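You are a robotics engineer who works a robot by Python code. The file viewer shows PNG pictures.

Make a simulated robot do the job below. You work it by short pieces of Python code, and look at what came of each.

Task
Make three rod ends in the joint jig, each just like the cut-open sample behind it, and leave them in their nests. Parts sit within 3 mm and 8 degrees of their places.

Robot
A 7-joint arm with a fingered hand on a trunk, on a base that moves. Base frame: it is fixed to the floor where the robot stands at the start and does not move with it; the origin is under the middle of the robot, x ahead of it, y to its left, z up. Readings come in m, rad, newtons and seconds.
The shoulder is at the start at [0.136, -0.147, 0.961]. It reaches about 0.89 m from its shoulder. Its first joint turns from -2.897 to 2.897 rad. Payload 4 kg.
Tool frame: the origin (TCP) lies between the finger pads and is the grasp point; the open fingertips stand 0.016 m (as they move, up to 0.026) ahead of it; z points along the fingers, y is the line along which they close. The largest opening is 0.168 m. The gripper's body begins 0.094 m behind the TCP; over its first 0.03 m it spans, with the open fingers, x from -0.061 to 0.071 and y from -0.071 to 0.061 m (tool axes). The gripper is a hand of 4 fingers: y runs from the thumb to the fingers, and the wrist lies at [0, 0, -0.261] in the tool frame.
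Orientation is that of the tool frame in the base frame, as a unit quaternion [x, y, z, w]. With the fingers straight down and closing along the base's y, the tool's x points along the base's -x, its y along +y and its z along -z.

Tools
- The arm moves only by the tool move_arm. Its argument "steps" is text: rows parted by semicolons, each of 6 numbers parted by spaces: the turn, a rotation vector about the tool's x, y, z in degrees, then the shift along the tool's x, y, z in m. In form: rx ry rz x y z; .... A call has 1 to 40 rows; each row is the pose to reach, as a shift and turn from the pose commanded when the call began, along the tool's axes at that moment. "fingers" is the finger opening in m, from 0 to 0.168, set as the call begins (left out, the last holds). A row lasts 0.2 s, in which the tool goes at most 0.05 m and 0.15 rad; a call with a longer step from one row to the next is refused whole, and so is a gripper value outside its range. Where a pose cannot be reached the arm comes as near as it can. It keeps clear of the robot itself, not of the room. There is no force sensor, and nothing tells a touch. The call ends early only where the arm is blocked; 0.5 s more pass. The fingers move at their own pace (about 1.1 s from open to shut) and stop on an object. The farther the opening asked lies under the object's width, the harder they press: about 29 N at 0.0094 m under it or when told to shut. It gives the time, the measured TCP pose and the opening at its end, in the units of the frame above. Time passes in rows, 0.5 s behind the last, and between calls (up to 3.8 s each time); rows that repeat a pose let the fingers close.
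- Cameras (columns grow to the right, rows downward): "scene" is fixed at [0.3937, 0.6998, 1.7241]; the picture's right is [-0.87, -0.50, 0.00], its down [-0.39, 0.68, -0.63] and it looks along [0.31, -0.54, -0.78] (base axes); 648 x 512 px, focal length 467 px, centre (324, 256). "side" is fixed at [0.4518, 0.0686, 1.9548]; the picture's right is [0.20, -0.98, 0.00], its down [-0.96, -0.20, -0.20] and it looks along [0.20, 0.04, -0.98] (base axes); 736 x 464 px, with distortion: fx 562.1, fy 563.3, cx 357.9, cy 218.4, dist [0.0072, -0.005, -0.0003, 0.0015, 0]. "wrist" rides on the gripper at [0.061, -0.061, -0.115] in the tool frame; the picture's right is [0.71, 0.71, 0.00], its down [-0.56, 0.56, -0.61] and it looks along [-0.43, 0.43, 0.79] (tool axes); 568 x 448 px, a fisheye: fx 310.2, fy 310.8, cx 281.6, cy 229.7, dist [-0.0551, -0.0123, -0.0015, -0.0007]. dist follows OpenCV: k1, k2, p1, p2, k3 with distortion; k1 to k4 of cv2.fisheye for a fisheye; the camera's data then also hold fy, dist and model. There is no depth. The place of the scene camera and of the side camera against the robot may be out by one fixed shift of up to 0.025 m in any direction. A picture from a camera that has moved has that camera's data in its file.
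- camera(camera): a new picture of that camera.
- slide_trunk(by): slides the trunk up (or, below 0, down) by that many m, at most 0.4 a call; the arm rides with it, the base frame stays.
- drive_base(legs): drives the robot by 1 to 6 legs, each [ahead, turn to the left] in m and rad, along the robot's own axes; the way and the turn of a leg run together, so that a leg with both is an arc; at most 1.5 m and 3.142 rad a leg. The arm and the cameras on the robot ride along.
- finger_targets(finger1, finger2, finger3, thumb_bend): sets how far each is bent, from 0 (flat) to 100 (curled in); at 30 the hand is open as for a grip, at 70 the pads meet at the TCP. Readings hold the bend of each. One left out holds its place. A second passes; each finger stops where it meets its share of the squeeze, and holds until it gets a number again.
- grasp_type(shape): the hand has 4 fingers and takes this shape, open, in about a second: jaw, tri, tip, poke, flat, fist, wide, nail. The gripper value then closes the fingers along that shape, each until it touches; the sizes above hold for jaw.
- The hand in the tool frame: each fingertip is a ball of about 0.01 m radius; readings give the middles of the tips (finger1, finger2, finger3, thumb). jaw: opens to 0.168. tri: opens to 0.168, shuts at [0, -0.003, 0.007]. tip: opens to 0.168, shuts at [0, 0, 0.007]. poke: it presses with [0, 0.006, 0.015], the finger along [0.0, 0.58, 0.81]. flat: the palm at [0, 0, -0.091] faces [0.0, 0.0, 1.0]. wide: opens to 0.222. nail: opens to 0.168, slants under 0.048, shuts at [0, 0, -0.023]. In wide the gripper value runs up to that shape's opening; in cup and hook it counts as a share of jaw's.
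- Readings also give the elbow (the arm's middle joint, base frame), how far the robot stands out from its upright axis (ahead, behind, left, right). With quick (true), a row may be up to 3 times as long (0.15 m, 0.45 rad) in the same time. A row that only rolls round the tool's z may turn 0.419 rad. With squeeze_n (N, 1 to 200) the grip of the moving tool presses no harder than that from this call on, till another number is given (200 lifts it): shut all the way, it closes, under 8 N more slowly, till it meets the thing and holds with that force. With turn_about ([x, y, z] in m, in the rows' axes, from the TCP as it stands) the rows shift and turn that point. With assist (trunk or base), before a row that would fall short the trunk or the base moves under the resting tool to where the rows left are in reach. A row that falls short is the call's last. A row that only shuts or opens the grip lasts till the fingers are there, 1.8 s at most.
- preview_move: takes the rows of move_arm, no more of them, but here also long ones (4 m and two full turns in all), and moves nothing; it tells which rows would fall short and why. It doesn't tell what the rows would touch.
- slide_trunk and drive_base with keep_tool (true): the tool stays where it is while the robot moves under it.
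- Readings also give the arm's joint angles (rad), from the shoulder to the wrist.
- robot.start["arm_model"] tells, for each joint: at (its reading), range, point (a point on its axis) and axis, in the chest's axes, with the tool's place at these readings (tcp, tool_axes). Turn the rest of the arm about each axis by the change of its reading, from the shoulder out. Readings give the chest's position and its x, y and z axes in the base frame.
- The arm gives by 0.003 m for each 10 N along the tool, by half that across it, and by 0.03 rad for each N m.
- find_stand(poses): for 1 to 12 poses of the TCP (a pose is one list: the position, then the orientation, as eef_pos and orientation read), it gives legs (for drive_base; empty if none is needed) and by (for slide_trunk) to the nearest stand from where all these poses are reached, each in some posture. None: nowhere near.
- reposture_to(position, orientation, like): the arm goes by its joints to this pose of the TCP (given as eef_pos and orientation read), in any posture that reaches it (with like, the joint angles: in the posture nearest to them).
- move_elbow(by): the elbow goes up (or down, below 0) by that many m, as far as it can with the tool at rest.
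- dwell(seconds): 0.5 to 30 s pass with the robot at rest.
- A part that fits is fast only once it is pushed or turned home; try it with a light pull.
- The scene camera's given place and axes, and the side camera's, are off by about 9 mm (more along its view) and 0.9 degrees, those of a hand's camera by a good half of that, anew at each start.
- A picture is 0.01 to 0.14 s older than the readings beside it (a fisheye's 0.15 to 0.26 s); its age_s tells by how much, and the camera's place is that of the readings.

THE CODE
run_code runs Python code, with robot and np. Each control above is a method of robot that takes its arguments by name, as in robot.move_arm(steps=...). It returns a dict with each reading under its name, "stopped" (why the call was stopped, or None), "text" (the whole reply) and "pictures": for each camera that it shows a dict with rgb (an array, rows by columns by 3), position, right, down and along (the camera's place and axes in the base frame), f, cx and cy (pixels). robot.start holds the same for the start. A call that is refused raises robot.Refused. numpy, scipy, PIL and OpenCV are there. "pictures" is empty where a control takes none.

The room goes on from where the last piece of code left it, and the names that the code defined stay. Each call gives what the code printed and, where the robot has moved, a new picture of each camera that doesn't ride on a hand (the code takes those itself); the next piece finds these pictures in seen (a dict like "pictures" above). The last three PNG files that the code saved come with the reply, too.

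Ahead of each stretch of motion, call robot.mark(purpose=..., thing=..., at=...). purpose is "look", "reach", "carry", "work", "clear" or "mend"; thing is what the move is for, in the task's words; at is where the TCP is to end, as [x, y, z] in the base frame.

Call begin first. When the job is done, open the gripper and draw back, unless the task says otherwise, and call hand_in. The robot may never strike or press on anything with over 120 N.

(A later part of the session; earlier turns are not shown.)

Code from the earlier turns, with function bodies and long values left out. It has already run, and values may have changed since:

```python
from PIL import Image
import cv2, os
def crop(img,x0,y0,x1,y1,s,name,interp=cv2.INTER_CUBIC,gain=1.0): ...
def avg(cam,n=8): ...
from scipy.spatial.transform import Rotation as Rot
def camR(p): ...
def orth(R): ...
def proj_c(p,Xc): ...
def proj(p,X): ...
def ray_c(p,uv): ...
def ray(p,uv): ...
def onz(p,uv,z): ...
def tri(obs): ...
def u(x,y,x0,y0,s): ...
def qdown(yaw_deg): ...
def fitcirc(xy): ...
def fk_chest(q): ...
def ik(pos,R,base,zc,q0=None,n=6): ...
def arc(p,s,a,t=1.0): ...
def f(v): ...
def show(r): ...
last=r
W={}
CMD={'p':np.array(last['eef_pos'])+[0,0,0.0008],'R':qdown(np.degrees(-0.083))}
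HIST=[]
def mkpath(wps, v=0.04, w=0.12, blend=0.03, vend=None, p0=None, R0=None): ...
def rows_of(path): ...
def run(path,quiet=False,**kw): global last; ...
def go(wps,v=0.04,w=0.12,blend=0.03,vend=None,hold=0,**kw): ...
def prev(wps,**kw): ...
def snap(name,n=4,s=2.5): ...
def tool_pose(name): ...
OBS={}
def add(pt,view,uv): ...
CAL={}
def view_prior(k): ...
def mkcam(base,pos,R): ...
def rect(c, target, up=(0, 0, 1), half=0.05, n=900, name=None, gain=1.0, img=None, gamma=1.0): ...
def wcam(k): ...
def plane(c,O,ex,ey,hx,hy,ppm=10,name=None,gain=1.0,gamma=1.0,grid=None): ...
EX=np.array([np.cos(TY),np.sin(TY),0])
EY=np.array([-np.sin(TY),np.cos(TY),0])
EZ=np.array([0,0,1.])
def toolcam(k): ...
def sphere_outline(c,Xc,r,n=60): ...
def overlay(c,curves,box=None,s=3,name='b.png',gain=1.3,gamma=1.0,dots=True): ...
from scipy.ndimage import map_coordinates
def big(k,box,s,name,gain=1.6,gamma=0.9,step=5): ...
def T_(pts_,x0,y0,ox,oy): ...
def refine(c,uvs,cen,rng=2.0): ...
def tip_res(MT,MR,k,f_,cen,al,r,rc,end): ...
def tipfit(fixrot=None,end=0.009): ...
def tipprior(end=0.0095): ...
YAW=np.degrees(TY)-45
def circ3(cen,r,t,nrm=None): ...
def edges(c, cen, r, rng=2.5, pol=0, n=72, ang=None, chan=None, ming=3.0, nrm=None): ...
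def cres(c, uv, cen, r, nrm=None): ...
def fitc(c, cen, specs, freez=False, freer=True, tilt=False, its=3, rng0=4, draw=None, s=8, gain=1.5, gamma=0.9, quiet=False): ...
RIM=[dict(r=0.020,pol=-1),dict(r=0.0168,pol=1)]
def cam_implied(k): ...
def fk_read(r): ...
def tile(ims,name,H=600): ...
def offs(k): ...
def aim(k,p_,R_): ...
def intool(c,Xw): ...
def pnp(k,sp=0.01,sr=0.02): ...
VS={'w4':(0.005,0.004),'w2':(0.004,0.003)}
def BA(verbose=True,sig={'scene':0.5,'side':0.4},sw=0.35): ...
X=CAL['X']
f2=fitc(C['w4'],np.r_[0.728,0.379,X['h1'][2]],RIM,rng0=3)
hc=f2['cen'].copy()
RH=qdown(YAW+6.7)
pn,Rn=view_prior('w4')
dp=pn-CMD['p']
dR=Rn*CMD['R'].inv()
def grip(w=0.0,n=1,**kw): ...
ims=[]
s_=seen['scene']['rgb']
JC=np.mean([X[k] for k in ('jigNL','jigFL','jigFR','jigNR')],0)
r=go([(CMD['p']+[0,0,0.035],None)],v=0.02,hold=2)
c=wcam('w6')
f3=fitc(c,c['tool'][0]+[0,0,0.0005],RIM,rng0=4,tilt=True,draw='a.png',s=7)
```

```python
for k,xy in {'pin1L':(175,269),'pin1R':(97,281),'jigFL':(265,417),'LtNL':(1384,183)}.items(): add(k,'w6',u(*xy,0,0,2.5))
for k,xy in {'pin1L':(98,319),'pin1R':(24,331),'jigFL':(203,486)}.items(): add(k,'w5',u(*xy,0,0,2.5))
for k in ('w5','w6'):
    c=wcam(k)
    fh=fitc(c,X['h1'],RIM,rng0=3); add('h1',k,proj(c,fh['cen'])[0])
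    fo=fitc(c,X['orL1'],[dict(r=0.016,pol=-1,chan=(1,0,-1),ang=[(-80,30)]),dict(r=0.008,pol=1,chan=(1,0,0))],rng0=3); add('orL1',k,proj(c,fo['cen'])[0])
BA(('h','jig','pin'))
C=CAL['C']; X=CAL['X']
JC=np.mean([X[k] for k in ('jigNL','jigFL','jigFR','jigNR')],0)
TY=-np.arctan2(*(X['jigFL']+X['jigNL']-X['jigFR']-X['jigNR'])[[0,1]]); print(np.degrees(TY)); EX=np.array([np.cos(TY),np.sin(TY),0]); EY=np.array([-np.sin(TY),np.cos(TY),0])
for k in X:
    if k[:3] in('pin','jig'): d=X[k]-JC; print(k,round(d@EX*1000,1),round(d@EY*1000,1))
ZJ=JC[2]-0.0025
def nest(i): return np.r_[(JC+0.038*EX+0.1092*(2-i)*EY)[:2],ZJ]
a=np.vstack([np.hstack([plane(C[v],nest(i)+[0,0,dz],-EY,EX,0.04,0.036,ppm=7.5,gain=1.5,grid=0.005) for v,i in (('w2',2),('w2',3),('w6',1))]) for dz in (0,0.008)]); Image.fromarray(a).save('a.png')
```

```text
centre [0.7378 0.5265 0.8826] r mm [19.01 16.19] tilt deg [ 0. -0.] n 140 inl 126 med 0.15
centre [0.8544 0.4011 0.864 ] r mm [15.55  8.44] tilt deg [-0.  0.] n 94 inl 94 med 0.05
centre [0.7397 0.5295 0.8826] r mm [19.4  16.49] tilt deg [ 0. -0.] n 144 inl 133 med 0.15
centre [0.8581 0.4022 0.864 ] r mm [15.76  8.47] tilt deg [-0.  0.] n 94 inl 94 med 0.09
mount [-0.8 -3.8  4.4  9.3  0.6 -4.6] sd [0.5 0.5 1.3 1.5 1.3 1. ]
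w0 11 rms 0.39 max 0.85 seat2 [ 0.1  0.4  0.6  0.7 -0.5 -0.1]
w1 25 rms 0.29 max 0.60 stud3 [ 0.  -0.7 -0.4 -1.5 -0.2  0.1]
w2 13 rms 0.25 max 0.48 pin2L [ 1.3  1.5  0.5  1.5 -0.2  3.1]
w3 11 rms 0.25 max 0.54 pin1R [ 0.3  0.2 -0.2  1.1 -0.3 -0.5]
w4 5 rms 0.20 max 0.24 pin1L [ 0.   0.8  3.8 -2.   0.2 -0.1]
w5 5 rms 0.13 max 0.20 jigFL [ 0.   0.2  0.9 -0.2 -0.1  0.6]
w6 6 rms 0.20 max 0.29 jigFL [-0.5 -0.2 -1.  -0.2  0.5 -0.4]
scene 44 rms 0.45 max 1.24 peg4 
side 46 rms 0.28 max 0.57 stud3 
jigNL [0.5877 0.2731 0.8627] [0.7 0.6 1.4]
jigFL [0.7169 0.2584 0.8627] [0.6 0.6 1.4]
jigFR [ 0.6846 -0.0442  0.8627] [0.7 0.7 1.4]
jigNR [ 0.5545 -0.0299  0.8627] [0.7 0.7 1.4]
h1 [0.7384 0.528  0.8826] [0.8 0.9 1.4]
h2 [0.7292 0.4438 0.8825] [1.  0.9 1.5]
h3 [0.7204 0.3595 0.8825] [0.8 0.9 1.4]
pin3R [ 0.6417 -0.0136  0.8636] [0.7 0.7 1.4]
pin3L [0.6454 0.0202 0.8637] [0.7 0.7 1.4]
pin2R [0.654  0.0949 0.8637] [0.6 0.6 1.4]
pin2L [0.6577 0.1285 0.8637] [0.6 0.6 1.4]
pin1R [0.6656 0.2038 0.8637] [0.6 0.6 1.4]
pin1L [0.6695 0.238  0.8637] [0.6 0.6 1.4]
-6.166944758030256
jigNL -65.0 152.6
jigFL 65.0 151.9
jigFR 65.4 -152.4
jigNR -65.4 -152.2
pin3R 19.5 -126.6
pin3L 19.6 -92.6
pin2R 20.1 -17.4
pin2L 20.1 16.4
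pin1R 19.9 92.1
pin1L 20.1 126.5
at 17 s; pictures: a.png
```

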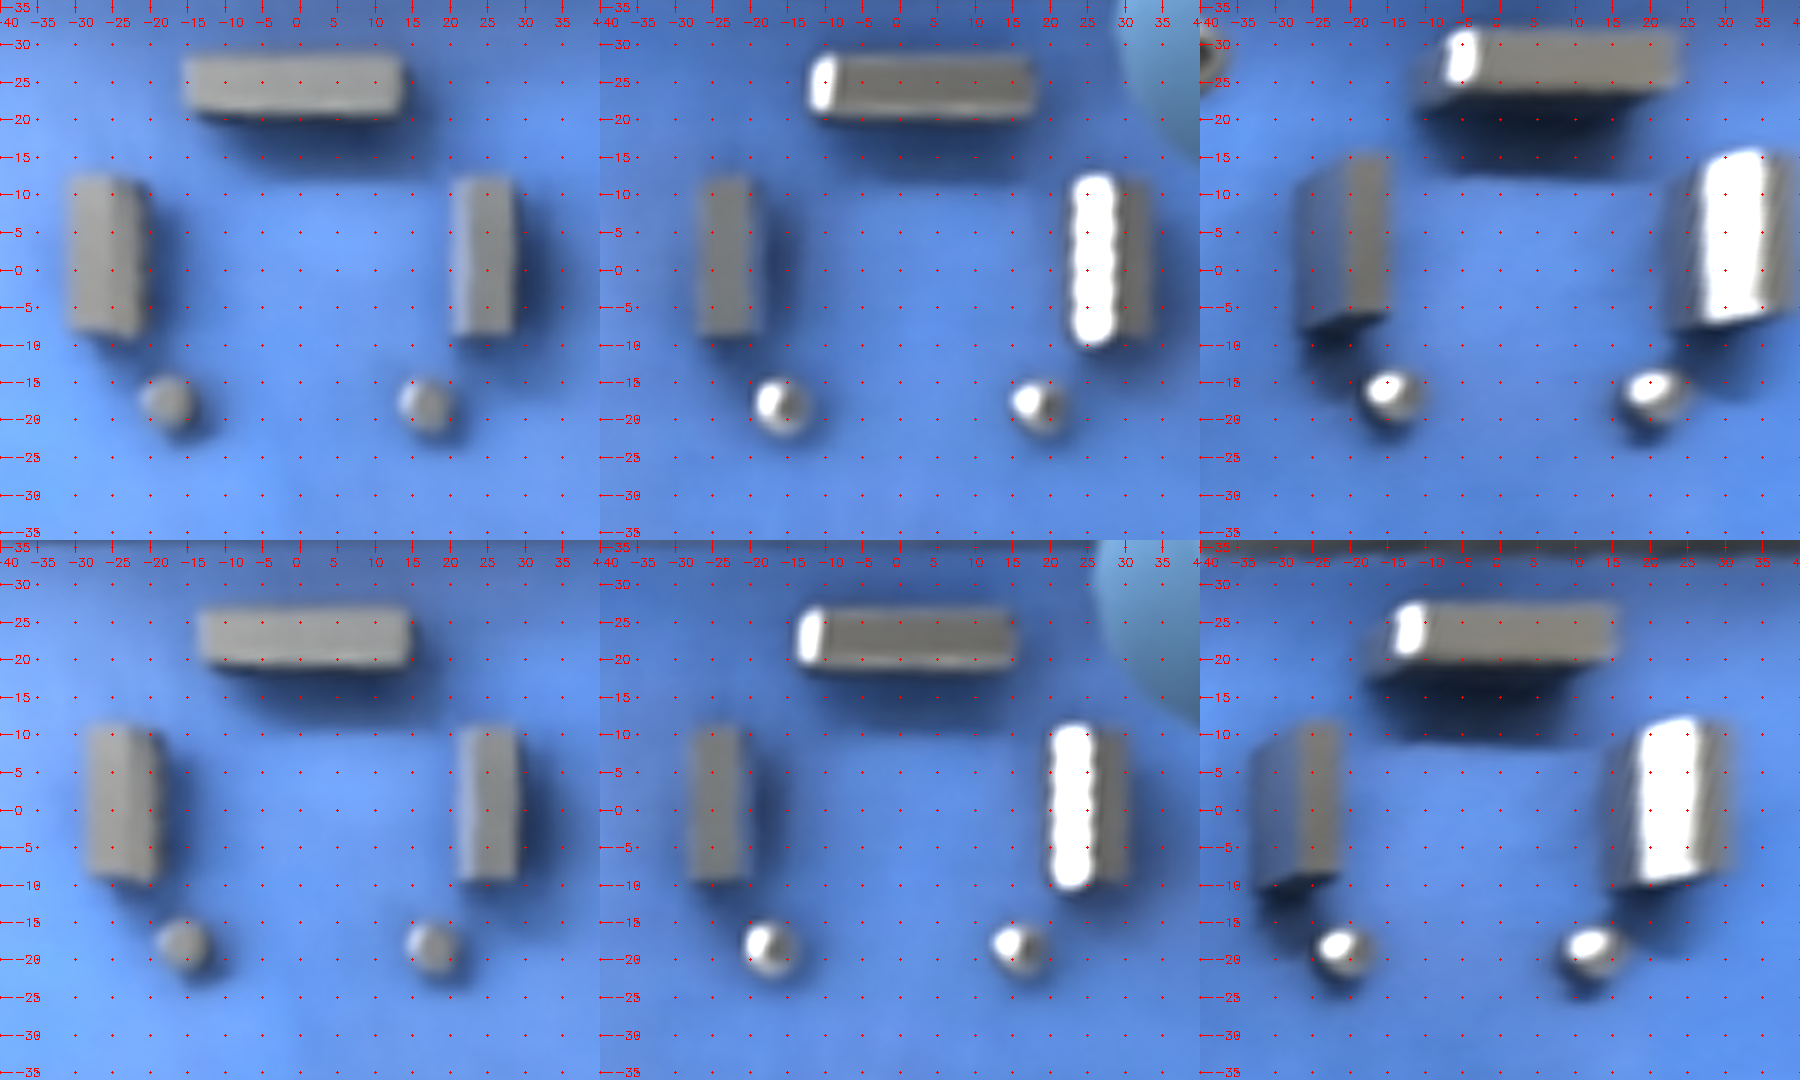

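```python
def nest(i): return np.r_[(JC+0.037*EX+(0.1094*(2-i)-0.0002)*EY)[:2],ZJ]
def shank_yaw(c,cen,yaw0,dz=-0.0105):
    # direction of the shank from its two outlines, in the level plane through its axis
    ex=np.array([np.cos(yaw0),np.sin(yaw0),0]); ey=np.cross(EZ,ex); im=c['rgbf'].mean(2); out=[]
    ss=np.arange(-0.016,0.016,0.0001)
    for d in np.r_[np.arange(0.036,0.064,0.002),np.arange(0.074,0.096,0.002)]:
        uv=proj(c,cen+[0,0,dz]-d*ex+np.outer(ss,ey)); pr=np.stack([map_coordinates(c['rgbf'][...,k],[uv[:,1],uv[:,0]],order=3) for k in range(3)],1)
        g=np.linalg.norm(np.gradient(np.log(pr+8),axis=0),axis=1); hw=0.009 if d<0.066 else 0.0115
        a=np.where(np.abs(ss+hw)<0.003,g,0).argmax(); b=np.where(np.abs(ss-hw)<0.003,g,0).argmax()
        out.append((d,(ss[a]+ss[b])/2,ss[b]-ss[a]))
    out=np.array(out); sl=np.median(out[:,1]/out[:,0])
    print('shank',(out[::3]*1000).round(1).tolist()); return yaw0-sl
c=C['w6']; f3=fitc(c,c['tool'][0]+[0,0,0.0005],RIM,rng0=3)
def yaw_of(R): v=R.apply([0,1,0]); return np.arctan2(-v[0],v[1])
yt=yaw_of(c['tool'][1]); ys=shank_yaw(c,f3['cen'],yt+np.pi/4); print('tool yaw',np.degrees(yt),'shank',np.degrees(ys),'diff',np.degrees(ys-yt))
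inh=intool(c,f3['cen']); print(inh)
RD=qdown(np.degrees(TY)-45)
Rp=qdown(np.degrees(TY-(ys-yt)))
tgt=nest(3)+[0,0,0.030+0.015]-Rp.apply(inh)
r=go([(np.r_[CMD['p'][:2]-[0.008,0.06],0.93],None),(tgt+[0.004,0.05,0.022],Rp),(tgt,Rp)],blend=0.04,hold=2)
p=snap('w7'); c=wcam('w7')
f3=fitc(c,c['tool'][0]+[0,0,0.0005],RIM,rng0=4,tilt=True); print(intool(c,f3['cen']))
```

```text
centre [0.7288 0.3793 0.9178] r mm [19.38 17.1 ] tilt deg [-0. -0.] n 128 inl 111 med 0.21
shank [[36.0, -0.6, 16.8], [42.0, -1.5, 15.1], [48.0, -0.7, 17.1], [54.0, -0.7, 17.1], [60.0, -0.8, 17.0], [74.0, -0.9, 21.7], [80.0, -0.8, 21.8], [86.0, -1.0, 21.9], [92.0, -1.0, 21.8]]
tool yaw -44.26740768616151 shank 1.4240931010654325 diff 45.69150078722695
[-0.0003  0.     -0.0005]
t 19.8 stopped None cmd [0.6607 0.0016 0.9047] err mm [ 0.4 -0.2  4.3] rot mrad [-3. -1. -3.] grip 0.0378 q [1.04, -1.173, -0.014, 2.4, 0.002, 0.756, -0.614] zc 1.0902
NOTE ["joints allow a turn about the tool's z of: [3.665, -2.269]"]
centre [0.6612 0.0016 0.9092] r mm [19.37 17.02] tilt deg [-0.9  0.1] n 129 inl 110 med 0.23
[-0.0003  0.0001 -0.0005]
at 20 s; pictures: scene, side, w.png
```

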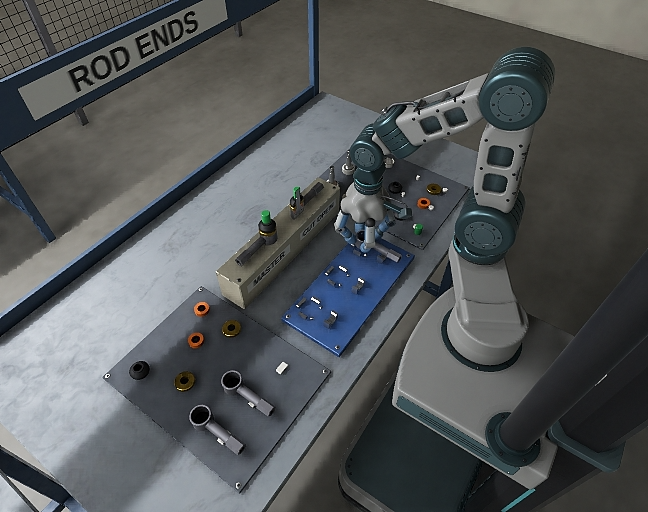

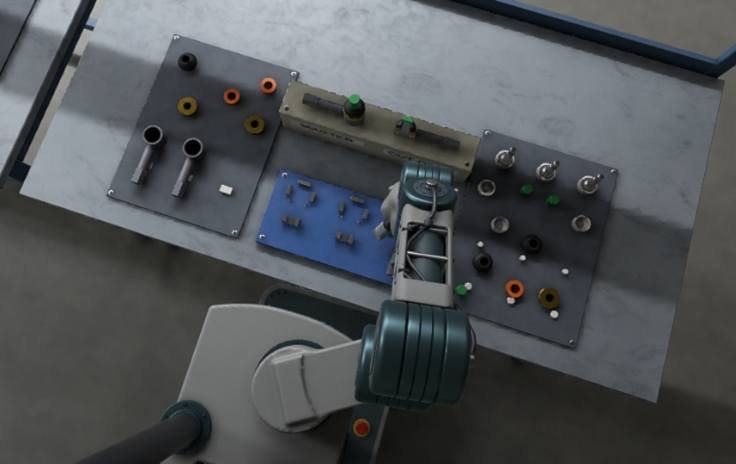

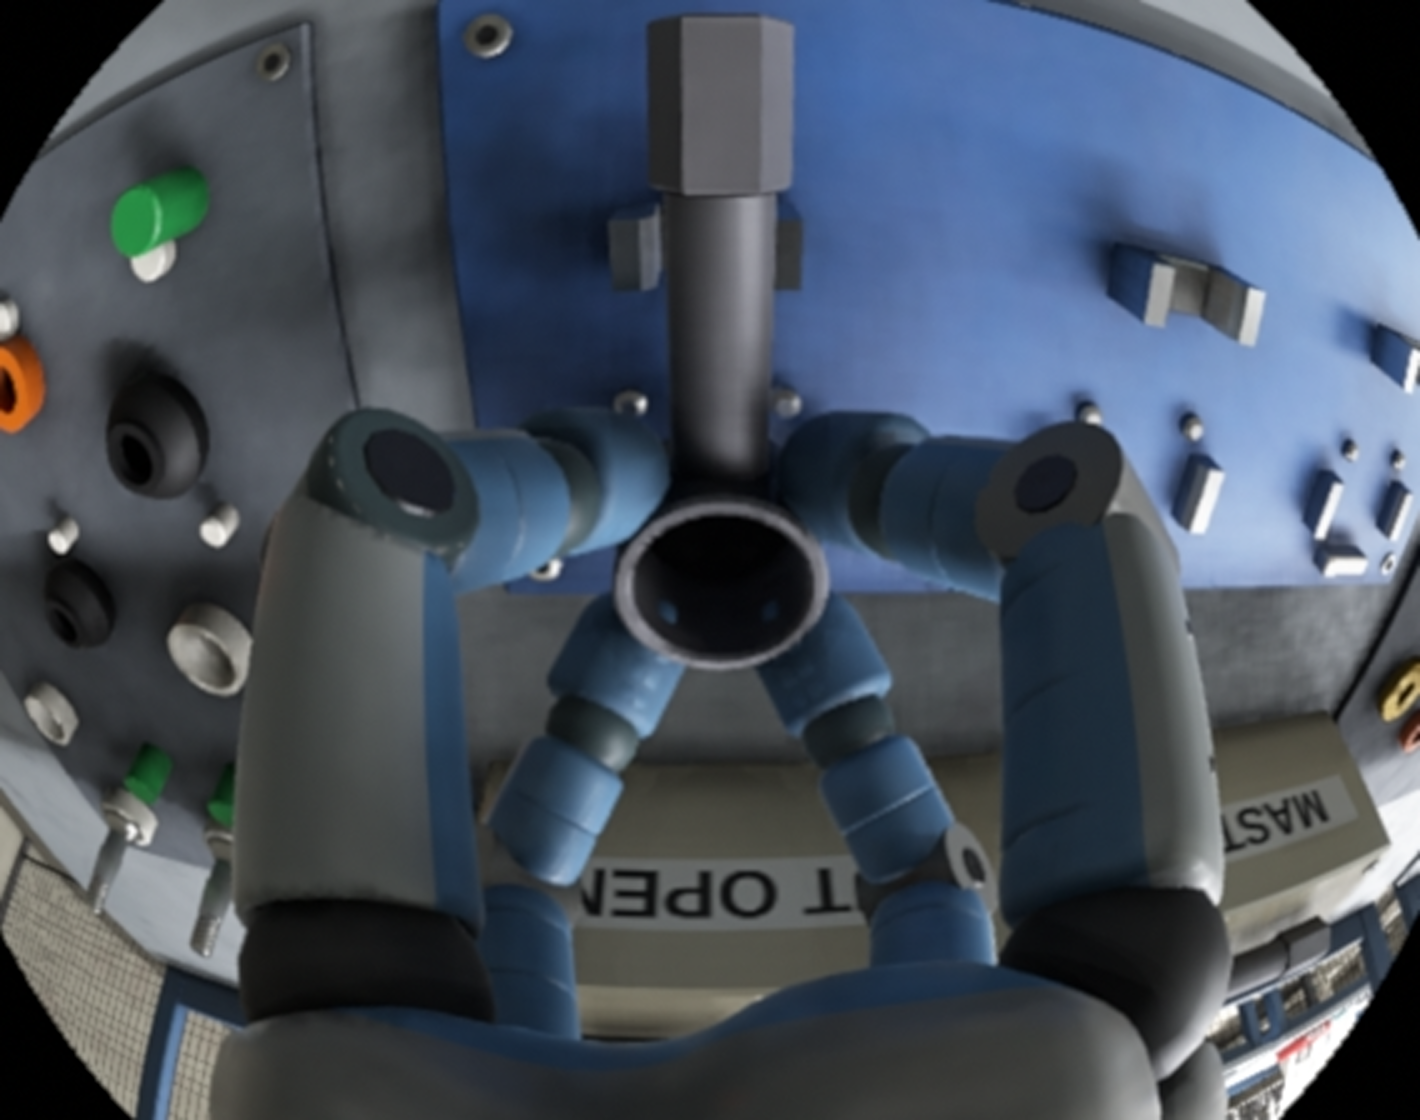

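```python
for k,xy in {'jigNR':(488,36),'RtNL':(272,62),'pin3R':(631,404),'pin3L':(788,403),'pin2L':(1191,426),'pin1R':(1350,450),'pin1L':(1399,459),'jigFL':(1388,564),'cap1':(137,222),'boot1':(135,460),'stud2':(204,949),'stud3':(97,906)}.items():
    add(k,'w7',u(*xy,0,0,2.5)); print(k,(proj(c,X[k])[0]-u(*xy,0,0,2.5)).round(1))
pnp('w7')
for k in ('w6','w7',):
    pc,Rc=W[k]['cmd']
    for nm,(p_,R_) in (('read',tool_pose(k)),('cam',cam_implied(k)),('fk',fk_read(W[k]['r']))):
        print(k,nm,((p_-pc)*1000).round(1),((R_*Rc.inv()).as_rotvec()*1000).round(1))
print(last['text'])
VS['w7']=(0.002,0.002)
BA(('pin','jig')); C=CAL['C']; X=CAL['X']
rect(C['w7'],nest(2)-0.056*EX+[0,0,0.01],half=0.03,n=700,name='a.png',gain=1.5)
im=plane(C['w7'],nest(2)-0.05*EX+[0,0,0.015],-EY,EZ,0.03,0.02,ppm=15,gain=1.5,grid=0.005)
rect(C['w7'],nest(3)-0.04*EX+[0,0,0.01],up=EX,half=0.05,n=900,name='b.png',gain=1.8);
```

```text
jigNR [ 4.  -0.9]
RtNL [ 3.3 -1. ]
pin3R [ 3.7 -1.6]
pin3L [ 2.6 -1.4]
pin2L [2.3 0.3]
pin1R [ 1.6 -0.1]
pin1L [0.9 0.3]
jigFL [ 1.4 -0.3]
cap1 [ 3.  -2.6]
boot1 [ 0.7 -1.9]
stud2 [0.4 0.8]
stud3 [-0.2  1.2]
w7 pnp mm/mrad [ -0.8   1.7  -0.    0.6 -11.5  -0.4] sd [0.1 0.1 0.2 1.  2.2 0.7] res [ 0.1 -0.5  0.   0.5 -0.2  0.7  0.2 -0.3 -0.   0.5  0.4 -0.2 -0.9 -0.5  0.6 -0.5 -0.5 -0.5  0.2  0.7  0.2  0.1 -0.2  0.4]
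w6 read [-0.4  1.6  0. ] [-0.6 -1.5  0.3]
w6 cam [1.1 0.4 0.5] [-0.2 -2.6  2.4]
w6 fk [ 0.5  0.9 -1.6] [-1.  -1.9  0.4]
w7 read [ 0.4 -0.2  4.3] [-2.7 -0.9 -3.4]
w7 cam [-0.1  0.5  3.7] [-0.4  2.3 -1.5]
w7 fk [0.4 1.  3.7] [-1.5  0.4 -1.1]
t: 19.8
eef_pos: [0.6611, 0.0014, 0.909]
orientation: [0.439, 0.899, -0.001, 0.001]
grip_width: 0.0378
shape: jaw
bend: [62.0, 64.0, 64.0, 60.0]
fingertips: [[0.0274, 0.0012, 0.0058], [0.0, 0.0232, 0.0055], [-0.023, 0.0, 0.0063], [0.0, -0.0269, 0.0047]]
joint angles: [1.04, -1.173, -0.014, 2.4, 0.002, 0.756, -0.614]
elbow: [0.438, -0.009, 1.3499]
joints allow a turn about the tool's z of: [3.665, -2.269]
trunk travel left (down, up): [-0.575, 0.015]
robot x, y, heading: [0.2732, 0.1453, -0.08]
stands out: [0.458, 0.257, 0.267, 0.267]
chest position: [0.2748, 0.1442, 1.0902]
chest axes: [[0.9967, -0.0808, -0.0001], [0.0808, 0.9967, 0.0], [0.0001, -0.0001, 1.0]]
mount [-0.7 -4.   4.6  8.8  0.9 -4.4] sd [0.5 0.5 1.2 1.5 1.2 1. ]
w0 11 rms 0.37 max 0.84 seat2 [ 0.1  0.4  0.6  0.5 -0.5  0.1]
w1 25 rms 0.34 max 0.74 boot1 [ 0.1 -0.8 -0.5 -1.7 -0.1  0. ]
w2 13 rms 0.32 max 0.56 pin2L [1.7 1.2 0.3 2.3 2.  3.7]
w3 11 rms 0.26 max 0.59 pin1R [ 0.3  0.2 -0.1  1.1 -0.2 -0.5]
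w4 5 rms 0.18 max 0.23 orL1 [ 0.   0.7  3.9 -2.   0.3 -0.1]
w5 5 rms 0.16 max 0.27 jigFL [ 0.   0.2  0.9 -0.2 -0.1  0.6]
w6 6 rms 0.22 max 0.34 jigFL [-0.5 -0.2 -0.9 -0.2  0.5 -0.4]
w7 12 rms 0.32 max 0.59 stud3 [-0.4  1.8 -0.2  0.5 -2.9 -0.9]
scene 44 rms 0.45 max 1.24 peg4 
side 46 rms 0.29 max 0.56 stud2 
jigNL [0.5876 0.2731 0.8625] [0.7 0.6 1.4]
jigFL [0.7169 0.2583 0.8625] [0.6 0.6 1.3]
jigFR [ 0.6846 -0.0442  0.8625] [0.7 0.7 1.4]
jigNR [ 0.5543 -0.0299  0.8625] [0.7 0.7 1.4]
pin3R [ 0.6419 -0.0138  0.8635] [0.6 0.6 1.4]
pin3L [0.6456 0.0203 0.8636] [0.6 0.6 1.4]
pin2R [0.654  0.0948 0.8635] [0.6 0.6 1.4]
pin2L [0.6575 0.1284 0.8634] [0.6 0.6 1.4]
pin1R [0.6656 0.2037 0.8634] [0.6 0.6 1.3]
pin1L [0.6694 0.238  0.8635] [0.6 0.6 1.3]
at 20 s; pictures: a.png, b.png
```

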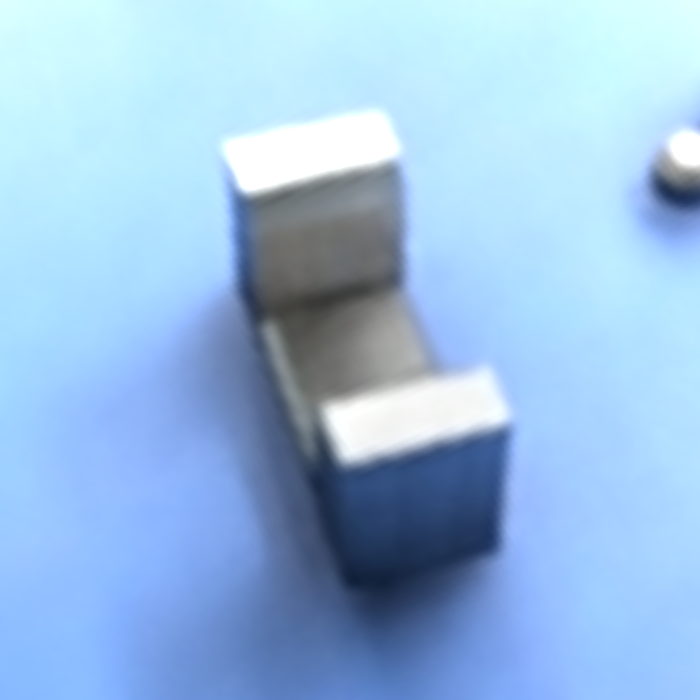

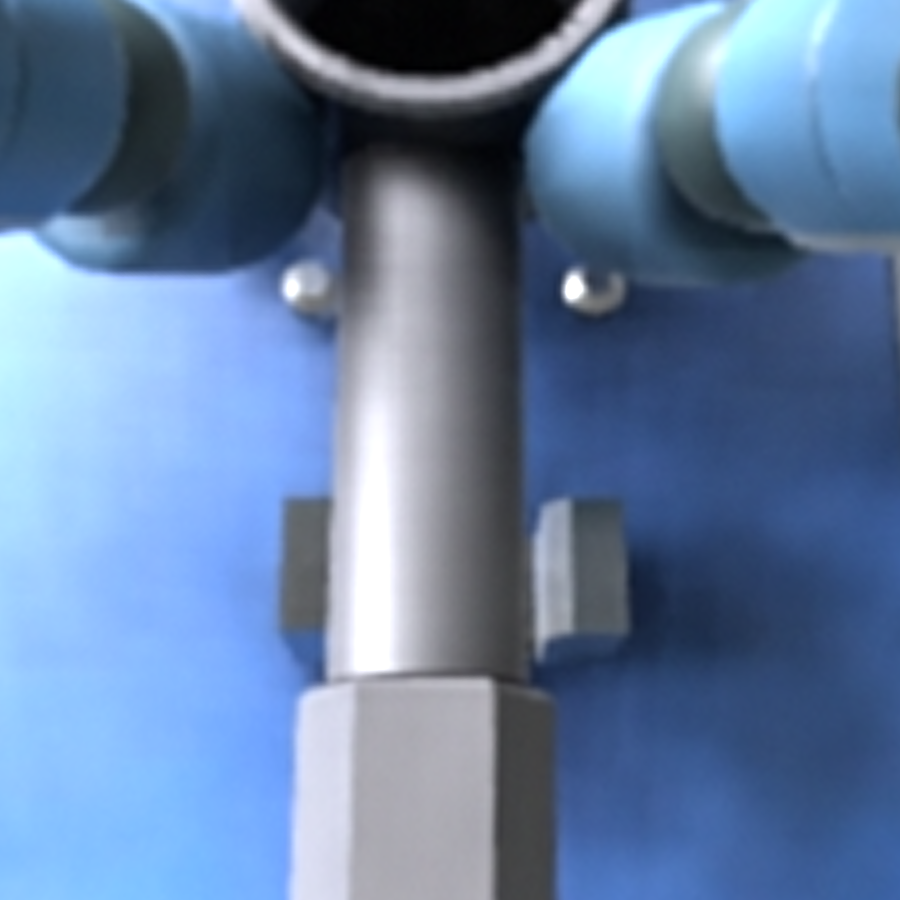

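```python
print(prev([(CMD['p']+[0,0,-0.016],None)],v=0.006))
print(prev([(CMD['p']+[-0.03,0,-0.016],None)],v=0.01))
c=C['w7']
f3=fitc(c,c['tool'][0]+[0,0,0.0005],RIM,rng0=3)
d=f3['cen']-nest(3); print('head-nest EX,EY,z',d@EX,d@EY,d[2])
ys=shank_yaw(c,f3['cen'],TY); print(np.degrees(ys-TY))
# fork top height from two views
for nm,o in {'forkL_farR':[(C['w7'],u(1255,344,0,0,2.5)),(C['w2'],u(918,34,0,0,2.5))],'forkR':[(C['w7'],u(1146,323,0,0,2.5)),(C['w2'],u(803,24,0,0,2.5))]}.items(): print(nm,tri(o))
print(ZJ)
for pc,Rc,r_ in HIST:
    q=r_['joint angles']; T,pp_=fk_chest(q)
    print(pc,((np.array(r_['eef_pos'])-pc)*1000).round(1),q)
```

```text
every row is in reach
fingertips at the last pose, as now bent (base frame): [[0.644, 0.023, 0.883], [0.679, 0.016, 0.883], [0.675, -0.017, 0.883], [0.639, -0.016, 0.884]]
every row is in reach
fingertips at the last pose, as now bent (base frame): [[0.614, 0.022, 0.883], [0.649, 0.015, 0.883], [0.645, -0.017, 0.883], [0.609, -0.016, 0.884]]
centre [0.6606 0.0034 0.909 ] r mm [19.36 17.03] tilt deg [-0. -0.] n 126 inl 107 med 0.24
head-nest EX,EY,z -0.0005573768609040275 0.001953308726397825 0.048830901885209
shank [[36.0, 0.1, 17.0], [42.0, 0.0, 16.7], [48.0, 0.1, 16.9], [54.0, -0.8, 18.5], [60.0, -0.2, 17.8], [74.0, 0.3, 21.8], [80.0, 0.3, 21.8], [86.0, 0.4, 21.8], [92.0, 0.4, 21.7]]
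-0.17468225461298684
forkL_farR (array([0.626 , 0.1313, 0.8814]), [0.4423505891613578, 0.3568132651116166])
forkR (array([0.6234, 0.0981, 0.8797]), [1.0146396394569344, 0.7581169184393077])
0.8601989313642187
[0.728 0.062 1.   ] [ 0.   0.  -1.9] [0.738, -0.974, -0.089, 2.121, -0.002, 1.11, -0.529]
[0.7197 0.3583 0.945 ] [-1.4  1.6 -1.9] [0.171, -1.115, 0.215, 1.97, 0.0, 0.956, 0.178]
[0.7299 0.3693 0.8841] [ 0.3  0.1 -0.8] [0.155, -1.089, 0.379, 1.979, -0.002, 0.787, 0.134]
[0.7288 0.3787 0.8831] [-0.6  1.2 -0.5] [0.14, -1.098, 0.389, 1.965, 0.009, 0.784, 0.073]
[0.7288 0.3787 0.8831] [-0.4  1.  -0.7] [0.14, -1.098, 0.389, 1.965, 0.007, 0.782, 0.073]
[0.7288 0.3787 0.9181] [-0.4  1.6  0. ] [0.133, -1.091, 0.307, 1.943, 0.012, 0.887, 0.07]
[0.6607 0.0016 0.9047] [ 0.4 -0.2  4.3] [1.04, -1.173, -0.014, 2.4, 0.002, 0.756, -0.614]
at 20 s; pictures: scene, side
```

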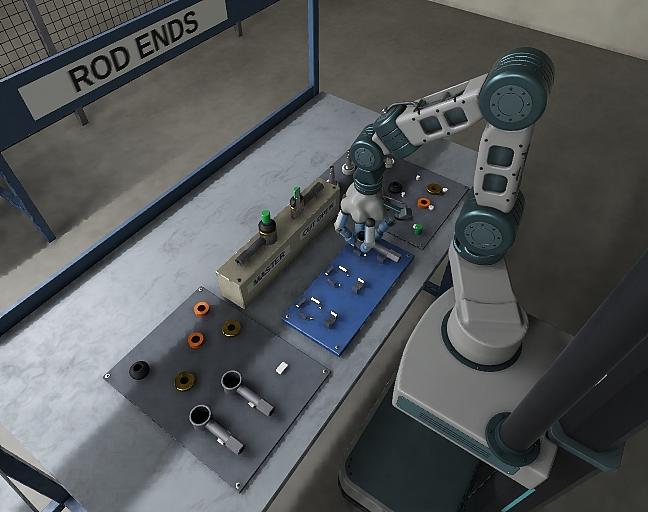

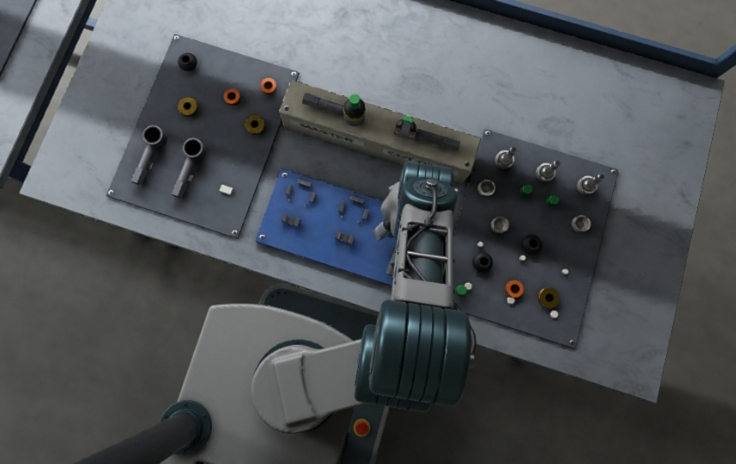

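```python
r=go([(CMD['p']+0.0005*EX-0.0017*EY+[0,0,-0.009],None)],v=0.006,hold=2)
p=snap('w8'); c=wcam('w8')
def blob(c,uv0,rad=5,dark=True,show=False):
    # centre of a screw's dark socket
    x,y=np.round(uv0).astype(int); im=c['rgbf'].mean(2); yy,xx=np.mgrid[y-rad:y+rad+1,x-rad:x+rad+1]
    sub=cv2.GaussianBlur(im.astype(np.float32),(0,0),1.0)[yy,xx]; j=np.unravel_index((sub+1e3*(np.hypot(xx-uv0[0],yy-uv0[1])>rad*0.7)).argmin(),sub.shape); return np.array([xx[j],yy[j]])
def track(src,dst,name,h=0.007,srch=0.004,ppm=4):
    # carry an observation from view src to view dst by matching level patches
    cs,cd=wcam(src),wcam(dst); z=CAL['X'][name][2]; P0=onz(cs,OBS[name][src],z)[0]
    a=plane(cs,P0,EX,EY,h,h,ppm=ppm).astype(np.float32); b=plane(cd,P0,EX,EY,h+srch,h+srch,ppm=ppm).astype(np.float32)
    m=cv2.matchTemplate(b,a,cv2.TM_CCOEFF_NORMED); _,mx,_,(i,j)=cv2.minMaxLoc(m)
    def sub(l,c_,r_): return 0.5*(l-r_)/(l-2*c_+r_)
    if not(0<i<m.shape[1]-1 and 0<j<m.shape[0]-1): return None,0
    di=i+sub(m[j,i-1],m[j,i],m[j,i+1])-(m.shape[1]-1)/2; dj=j+sub(m[j-1,i],m[j,i],m[j+1,i])-(m.shape[0]-1)/2
    return proj(cd,P0+EX*di/ppm/1000-EY*dj/ppm/1000)[0],mx
def carry_obs(src,dst,names=None,thr=0.8):
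    out=[]
    for n in names or [n for n in OBS if src in OBS[n] and n[:3] in('pin','jig','RtN','LtN','RtF','LtF')]:
        q=proj(wcam(dst),CAL['X'][n])[0]
        if not(8<q[0]<560 and 8<q[1]<440): continue
        uv,sc_=track(src,dst,n); out.append((n,round(sc_,2)))
        if sc_>thr: add(n,dst,uv)
    print(out)
carry_obs('w7','w8')
def setview(k,sp=0.002,sr=0.002):
    x=pnp(k,sp,sr); p0,R0=view_prior(k); R=Rot.from_rotvec(x[3:])*R0
    c=mkcam(W[k],p0+x[:3]+R.apply(CAL['MT']),R*CAL['MR']); c['tool']=(p0+x[:3],R); CAL['C'][k]=c; VS[k]=(sp,sr); return c
c=setview('w8')
f3=fitc(c,c['tool'][0]+[0,0,0.0005],RIM,rng0=3)
d=f3['cen']-nest(3); print('head-nest EX,EY,z',d@EX,d@EY,d[2],'tool-cmd',c['tool'][0]-CMD['p'])
```

```text
t 21.6 stopped None cmd [ 0.6611 -0.0001  0.8957] err mm [-0.3  0.1  2. ] rot mrad [-4.  2. -3.] grip 0.0378 q [1.038, -1.164, 0.019, 2.414, 0.002, 0.71, -0.62] zc 1.0902
NOTE ["joints allow a turn about the tool's z of: [3.665, -2.269]"]
[('jigNR', 0.93), ('RtNL', 0.97), ('pin3R', 0.14), ('pin3L', 0.72), ('pin2L', 0.99), ('pin1R', 0.99)]
w8 pnp mm/mrad [ 0.4  1.7 -0.5  0.5 -0.3 -0.6] sd [0.2 0.2 0.3 1.7 2.  1. ] res [-0.  -0.3  0.1  0.3 -0.2  0.2  0.1 -0. ]
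centre [0.6608 0.0022 0.8975] r mm [19.33 16.95] tilt deg [-0. -0.] n 129 inl 100 med 0.24
head-nest EX,EY,z -0.0001693057507327226 0.0007491142623155272 0.037294264266697685 tool-cmd [-0.0002  0.0024  0.0013]
at 22 s; pictures: scene, side, w.png
```

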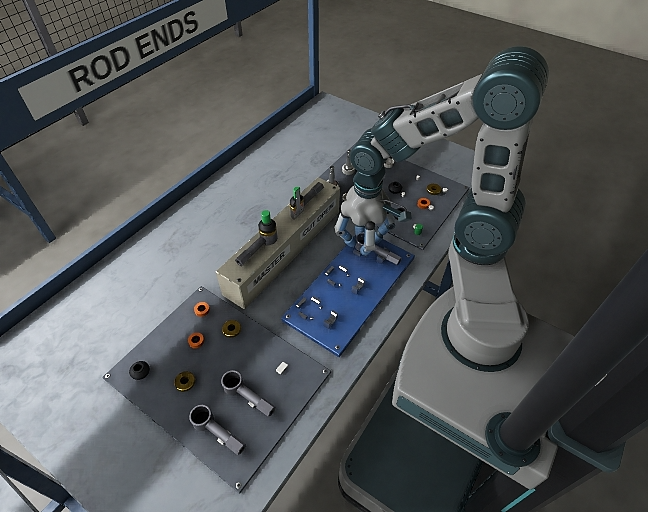

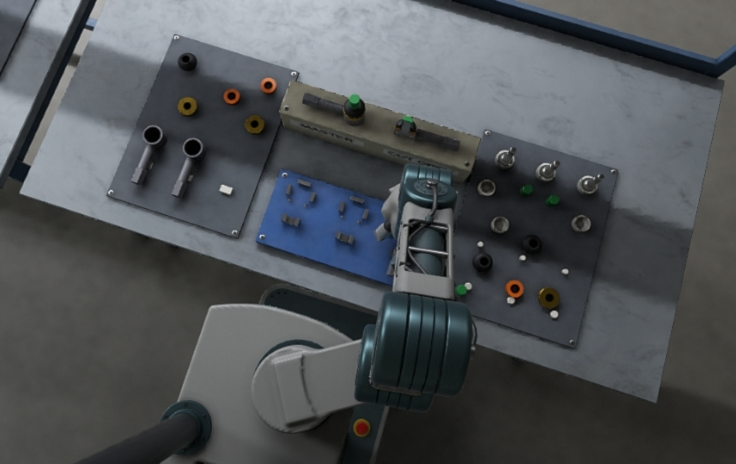

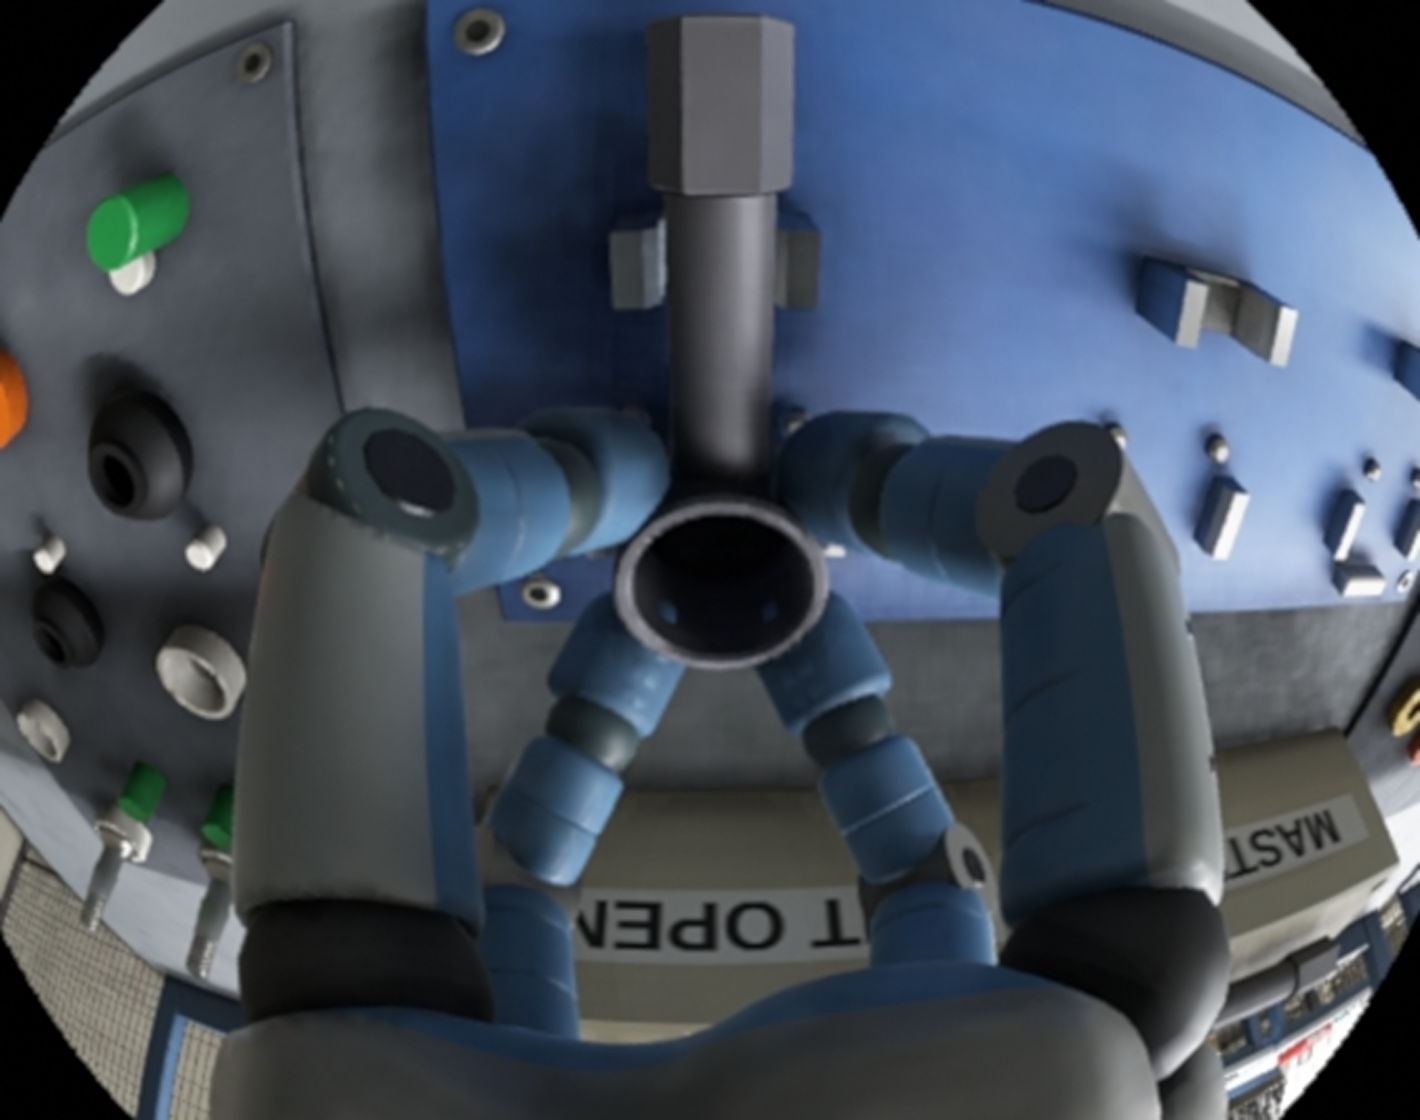

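```python
r=go([(np.r_[(CMD['p']-0.0008*EY)[:2],0.8935],None),(np.r_[(CMD['p']-0.0008*EY)[:2],0.8888],None)],v=0.004,blend=0.002,hold=1)
p=snap('w9'); add('jigFR','w8',u(540,594,0,0,2.5))
carry_obs('w8','w9'); c=setview('w9')
f3=fitc(c,c['tool'][0]+[0,0,0.0005],RIM,rng0=3,tilt=True)
d=f3['cen']-nest(3); print('head-nest EX,EY,z',d@EX,d@EY,d[2],'tool-cmd',c['tool'][0]-CMD['p'],intool(c,f3['cen']))
```

```text
t 23.1 stopped None cmd [ 0.661  -0.0009  0.8888] err mm [-1.2 -0.1  2.9] rot mrad [-1.  3. -3.] grip 0.0379 q [1.038, -1.159, 0.042, 2.417, 0.002, 0.684, -0.625] zc 1.0902
NOTE ["joints allow a turn about the tool's z of: [3.665, -2.269]"]
[('jigFR', 0.94), ('jigNR', 0.88), ('RtNL', 0.97), ('pin2L', 0.99), ('pin1R', 0.99)]
w9 pnp mm/mrad [ 1.1  2.2 -0.1 -1.3 -0.3 -0. ] sd [0.2 0.2 0.2 1.5 1.8 0.9] res [ 0.3  0.4 -0.1 -0.7  0.1  0.3 -0.4  0.  -0.   0. ]
centre [0.6612 0.0012 0.8912] r mm [19.29 17.05] tilt deg [-0.3  0.5] n 123 inl 101 med 0.21
head-nest EX,EY,z 0.0002542854198997334 -0.00013517095211259953 0.03099020161017174 tool-cmd [-0.0001  0.0024  0.0019] [-0.0003  0.0001 -0.0005]
at 23 s; pictures: scene, side, w.png
```

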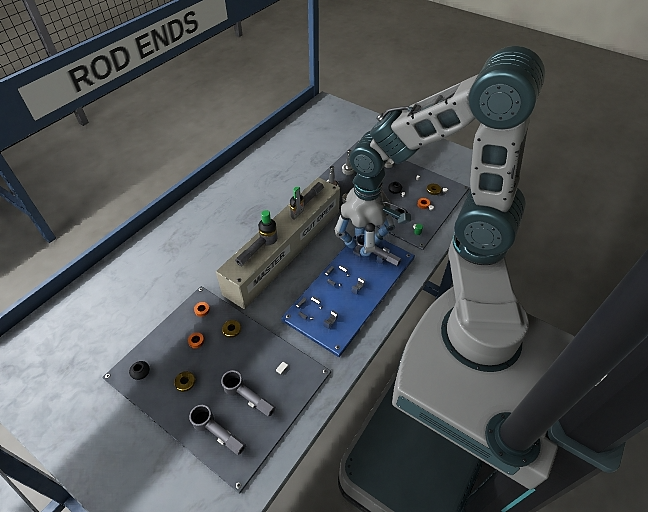

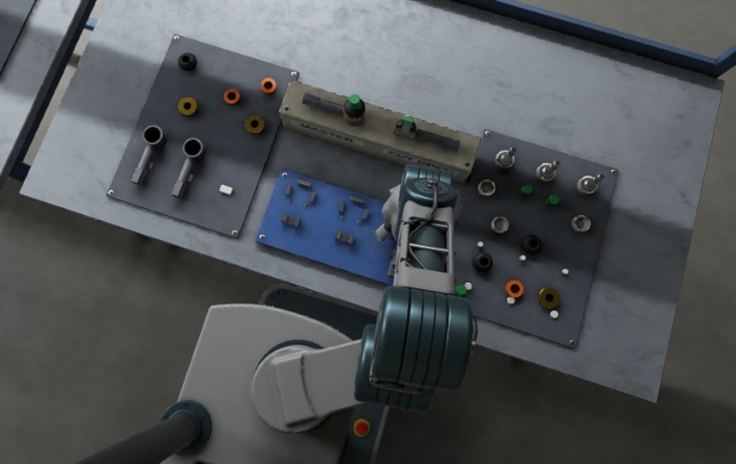

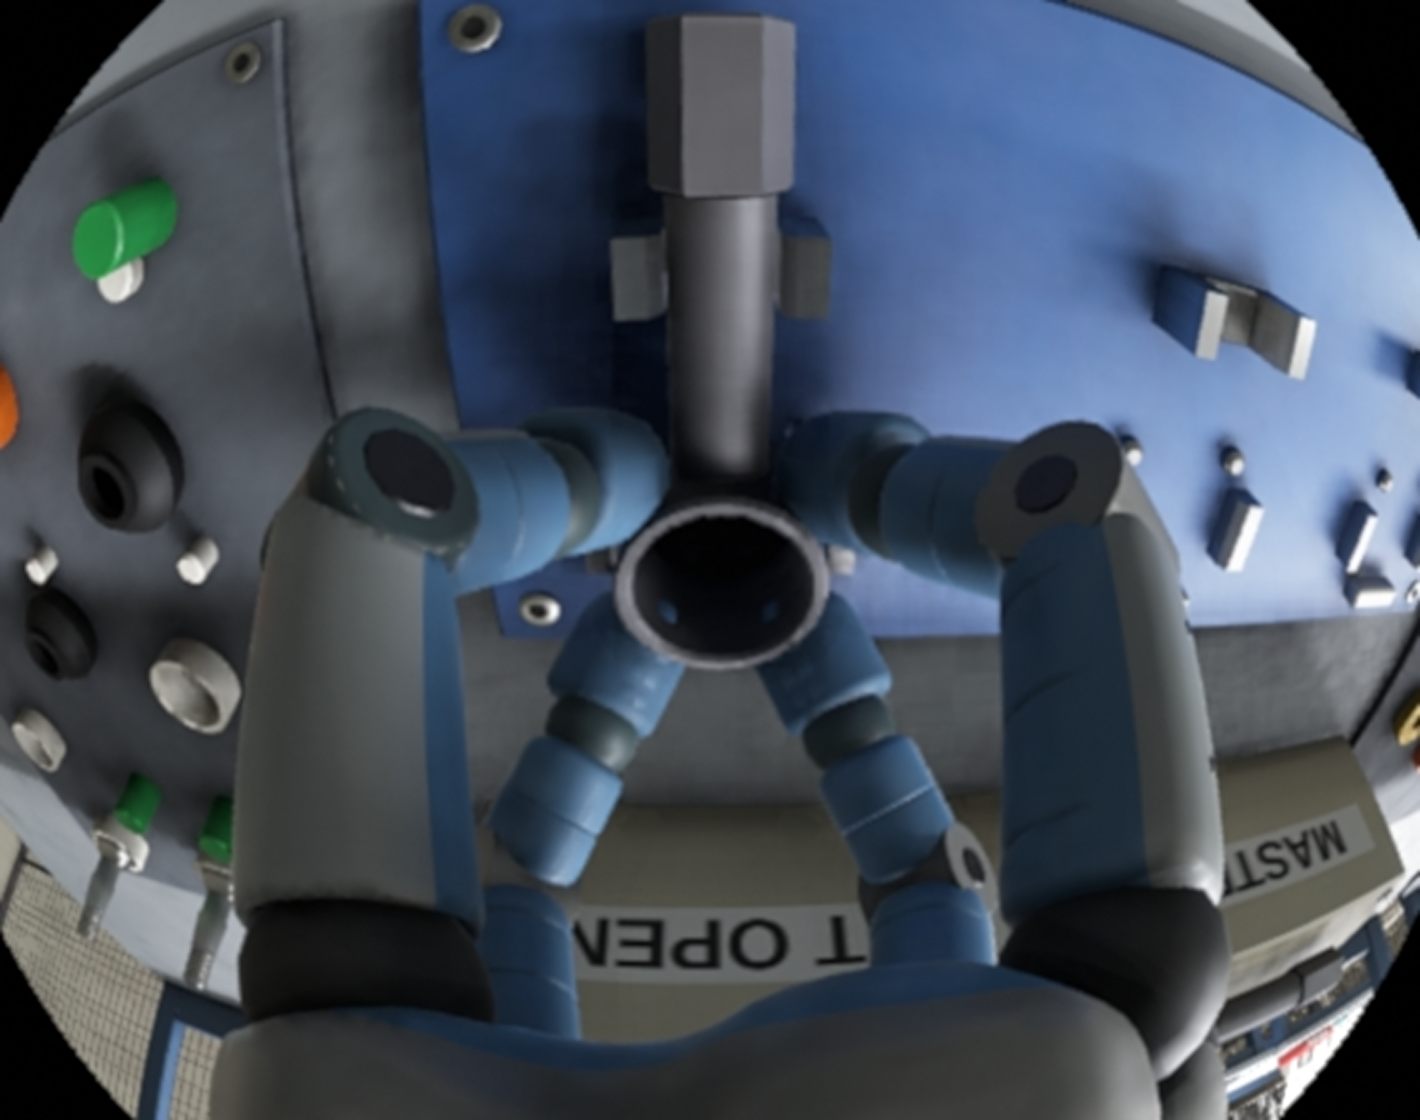

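```python
robot.mark(purpose='clear',thing='first housing',at=[float(CMD['p'][0]),float(CMD['p'][1]),0.93])
r=grip(0.06)
p=snap('w10'); carry_obs('w9','w10'); c=setview('w10')
f3=fitc(c,nest(3)+[0,0,0.030],RIM,rng0=3,tilt=True,draw='a.png',s=6)
d=f3['cen']-nest(3); print('head-nest EX,EY,z',d@EX,d@EY,d[2]); add('rim3','w10',proj(c,f3['cen'])[0]); RIMS={3:f3['cen']}
tgt=np.r_[X['h2'][:2],0.93]
robot.mark(purpose='reach',thing='second housing',at=[float(tgt[0]),float(tgt[1]),0.882])
r=go([(CMD['p']+[0,0,0.045],None),(tgt+[-0.01,-0.08,0.012],RD),(tgt,RD)],blend=0.03,hold=2,fingers=0.064)
p=snap('w11'); carry_obs('w6','w11'); c=wcam('w11')
f1=fitc(c,X['h2'],RIM,rng0=4,draw='b.png',s=6); print(f1['cen']-X['h2'])
print(np.degrees(shank_yaw(c,f1['cen'],TY)-TY))
```

```text
t 24.2 stopped None cmd [ 0.661  -0.0009  0.8888] err mm [-0.8 -0.5  1. ] rot mrad [-3.  4. -3.] grip 0.0602 q [1.037, -1.159, 0.044, 2.419, 0.002, 0.681, -0.623] zc 1.0902
NOTE ["joints allow a turn about the tool's z of: [3.665, -2.269]"]
tips [[0.0397, 0.0002, 0.007], [0.0005, 0.0401, 0.0057], [-0.0397, -0.0001, 0.0054], [0.0007, -0.0384, 0.0068]] [56.0, 56.0, 56.0, 56.0]
[('jigFR', 0.95), ('jigNR', 0.97), ('RtNL', 0.98), ('pin2L', 1.0), ('pin1R', 1.0)]
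w10 pnp mm/mrad [ 0.5  2.9 -0.3 -0.8  0.1  0.5] sd [0.1 0.2 0.2 1.5 1.8 0.9] res [ 0.4  0.2 -0.1 -0.5  0.1  0.2 -0.4  0.1  0.  -0. ]
centre [0.6615 0.0018 0.8902] r mm [19.45 17.04] tilt deg [-0.3  0.4] n 126 inl 106 med 0.20
head-nest EX,EY,z 0.0005211551547737324 0.00041972484636970133 0.029999999994581583
t 27.9 stopped None cmd [0.7292 0.4438 0.93  ] err mm [-2.7 -0.8  0.3] rot mrad [2. 4. 2.] grip 0.0638 q [0.148, -1.199, 0.469, 1.648, -0.005, 1.026, 0.295] zc 1.0918
NOTE ["joints allow a turn about the tool's z of: [2.793, -3.316]"]
[('jigFL', 0.96), ('LtNL', 0.59), ('pin1R', 0.95), ('pin1L', 0.96)]
centre [0.728  0.4447 0.8824] r mm [19.38 16.77] tilt deg [-0.  0.] n 140 inl 119 med 0.18
[-0.0012  0.0009 -0.    ]
shank [[36.0, -0.4, 18.2], [42.0, -0.5, 17.8], [48.0, -0.3, 18.0], [54.0, 0.9, 19.4], [60.0, 1.0, 19.6], [74.0, -0.3, 22.5], [80.0, -0.2, 22.5], [86.0, -1.8, 25.2], [92.0, -1.6, 24.9]]
0.3580986219568785
at 28 s; pictures: scene, side, a.png, w.png, b.png
```

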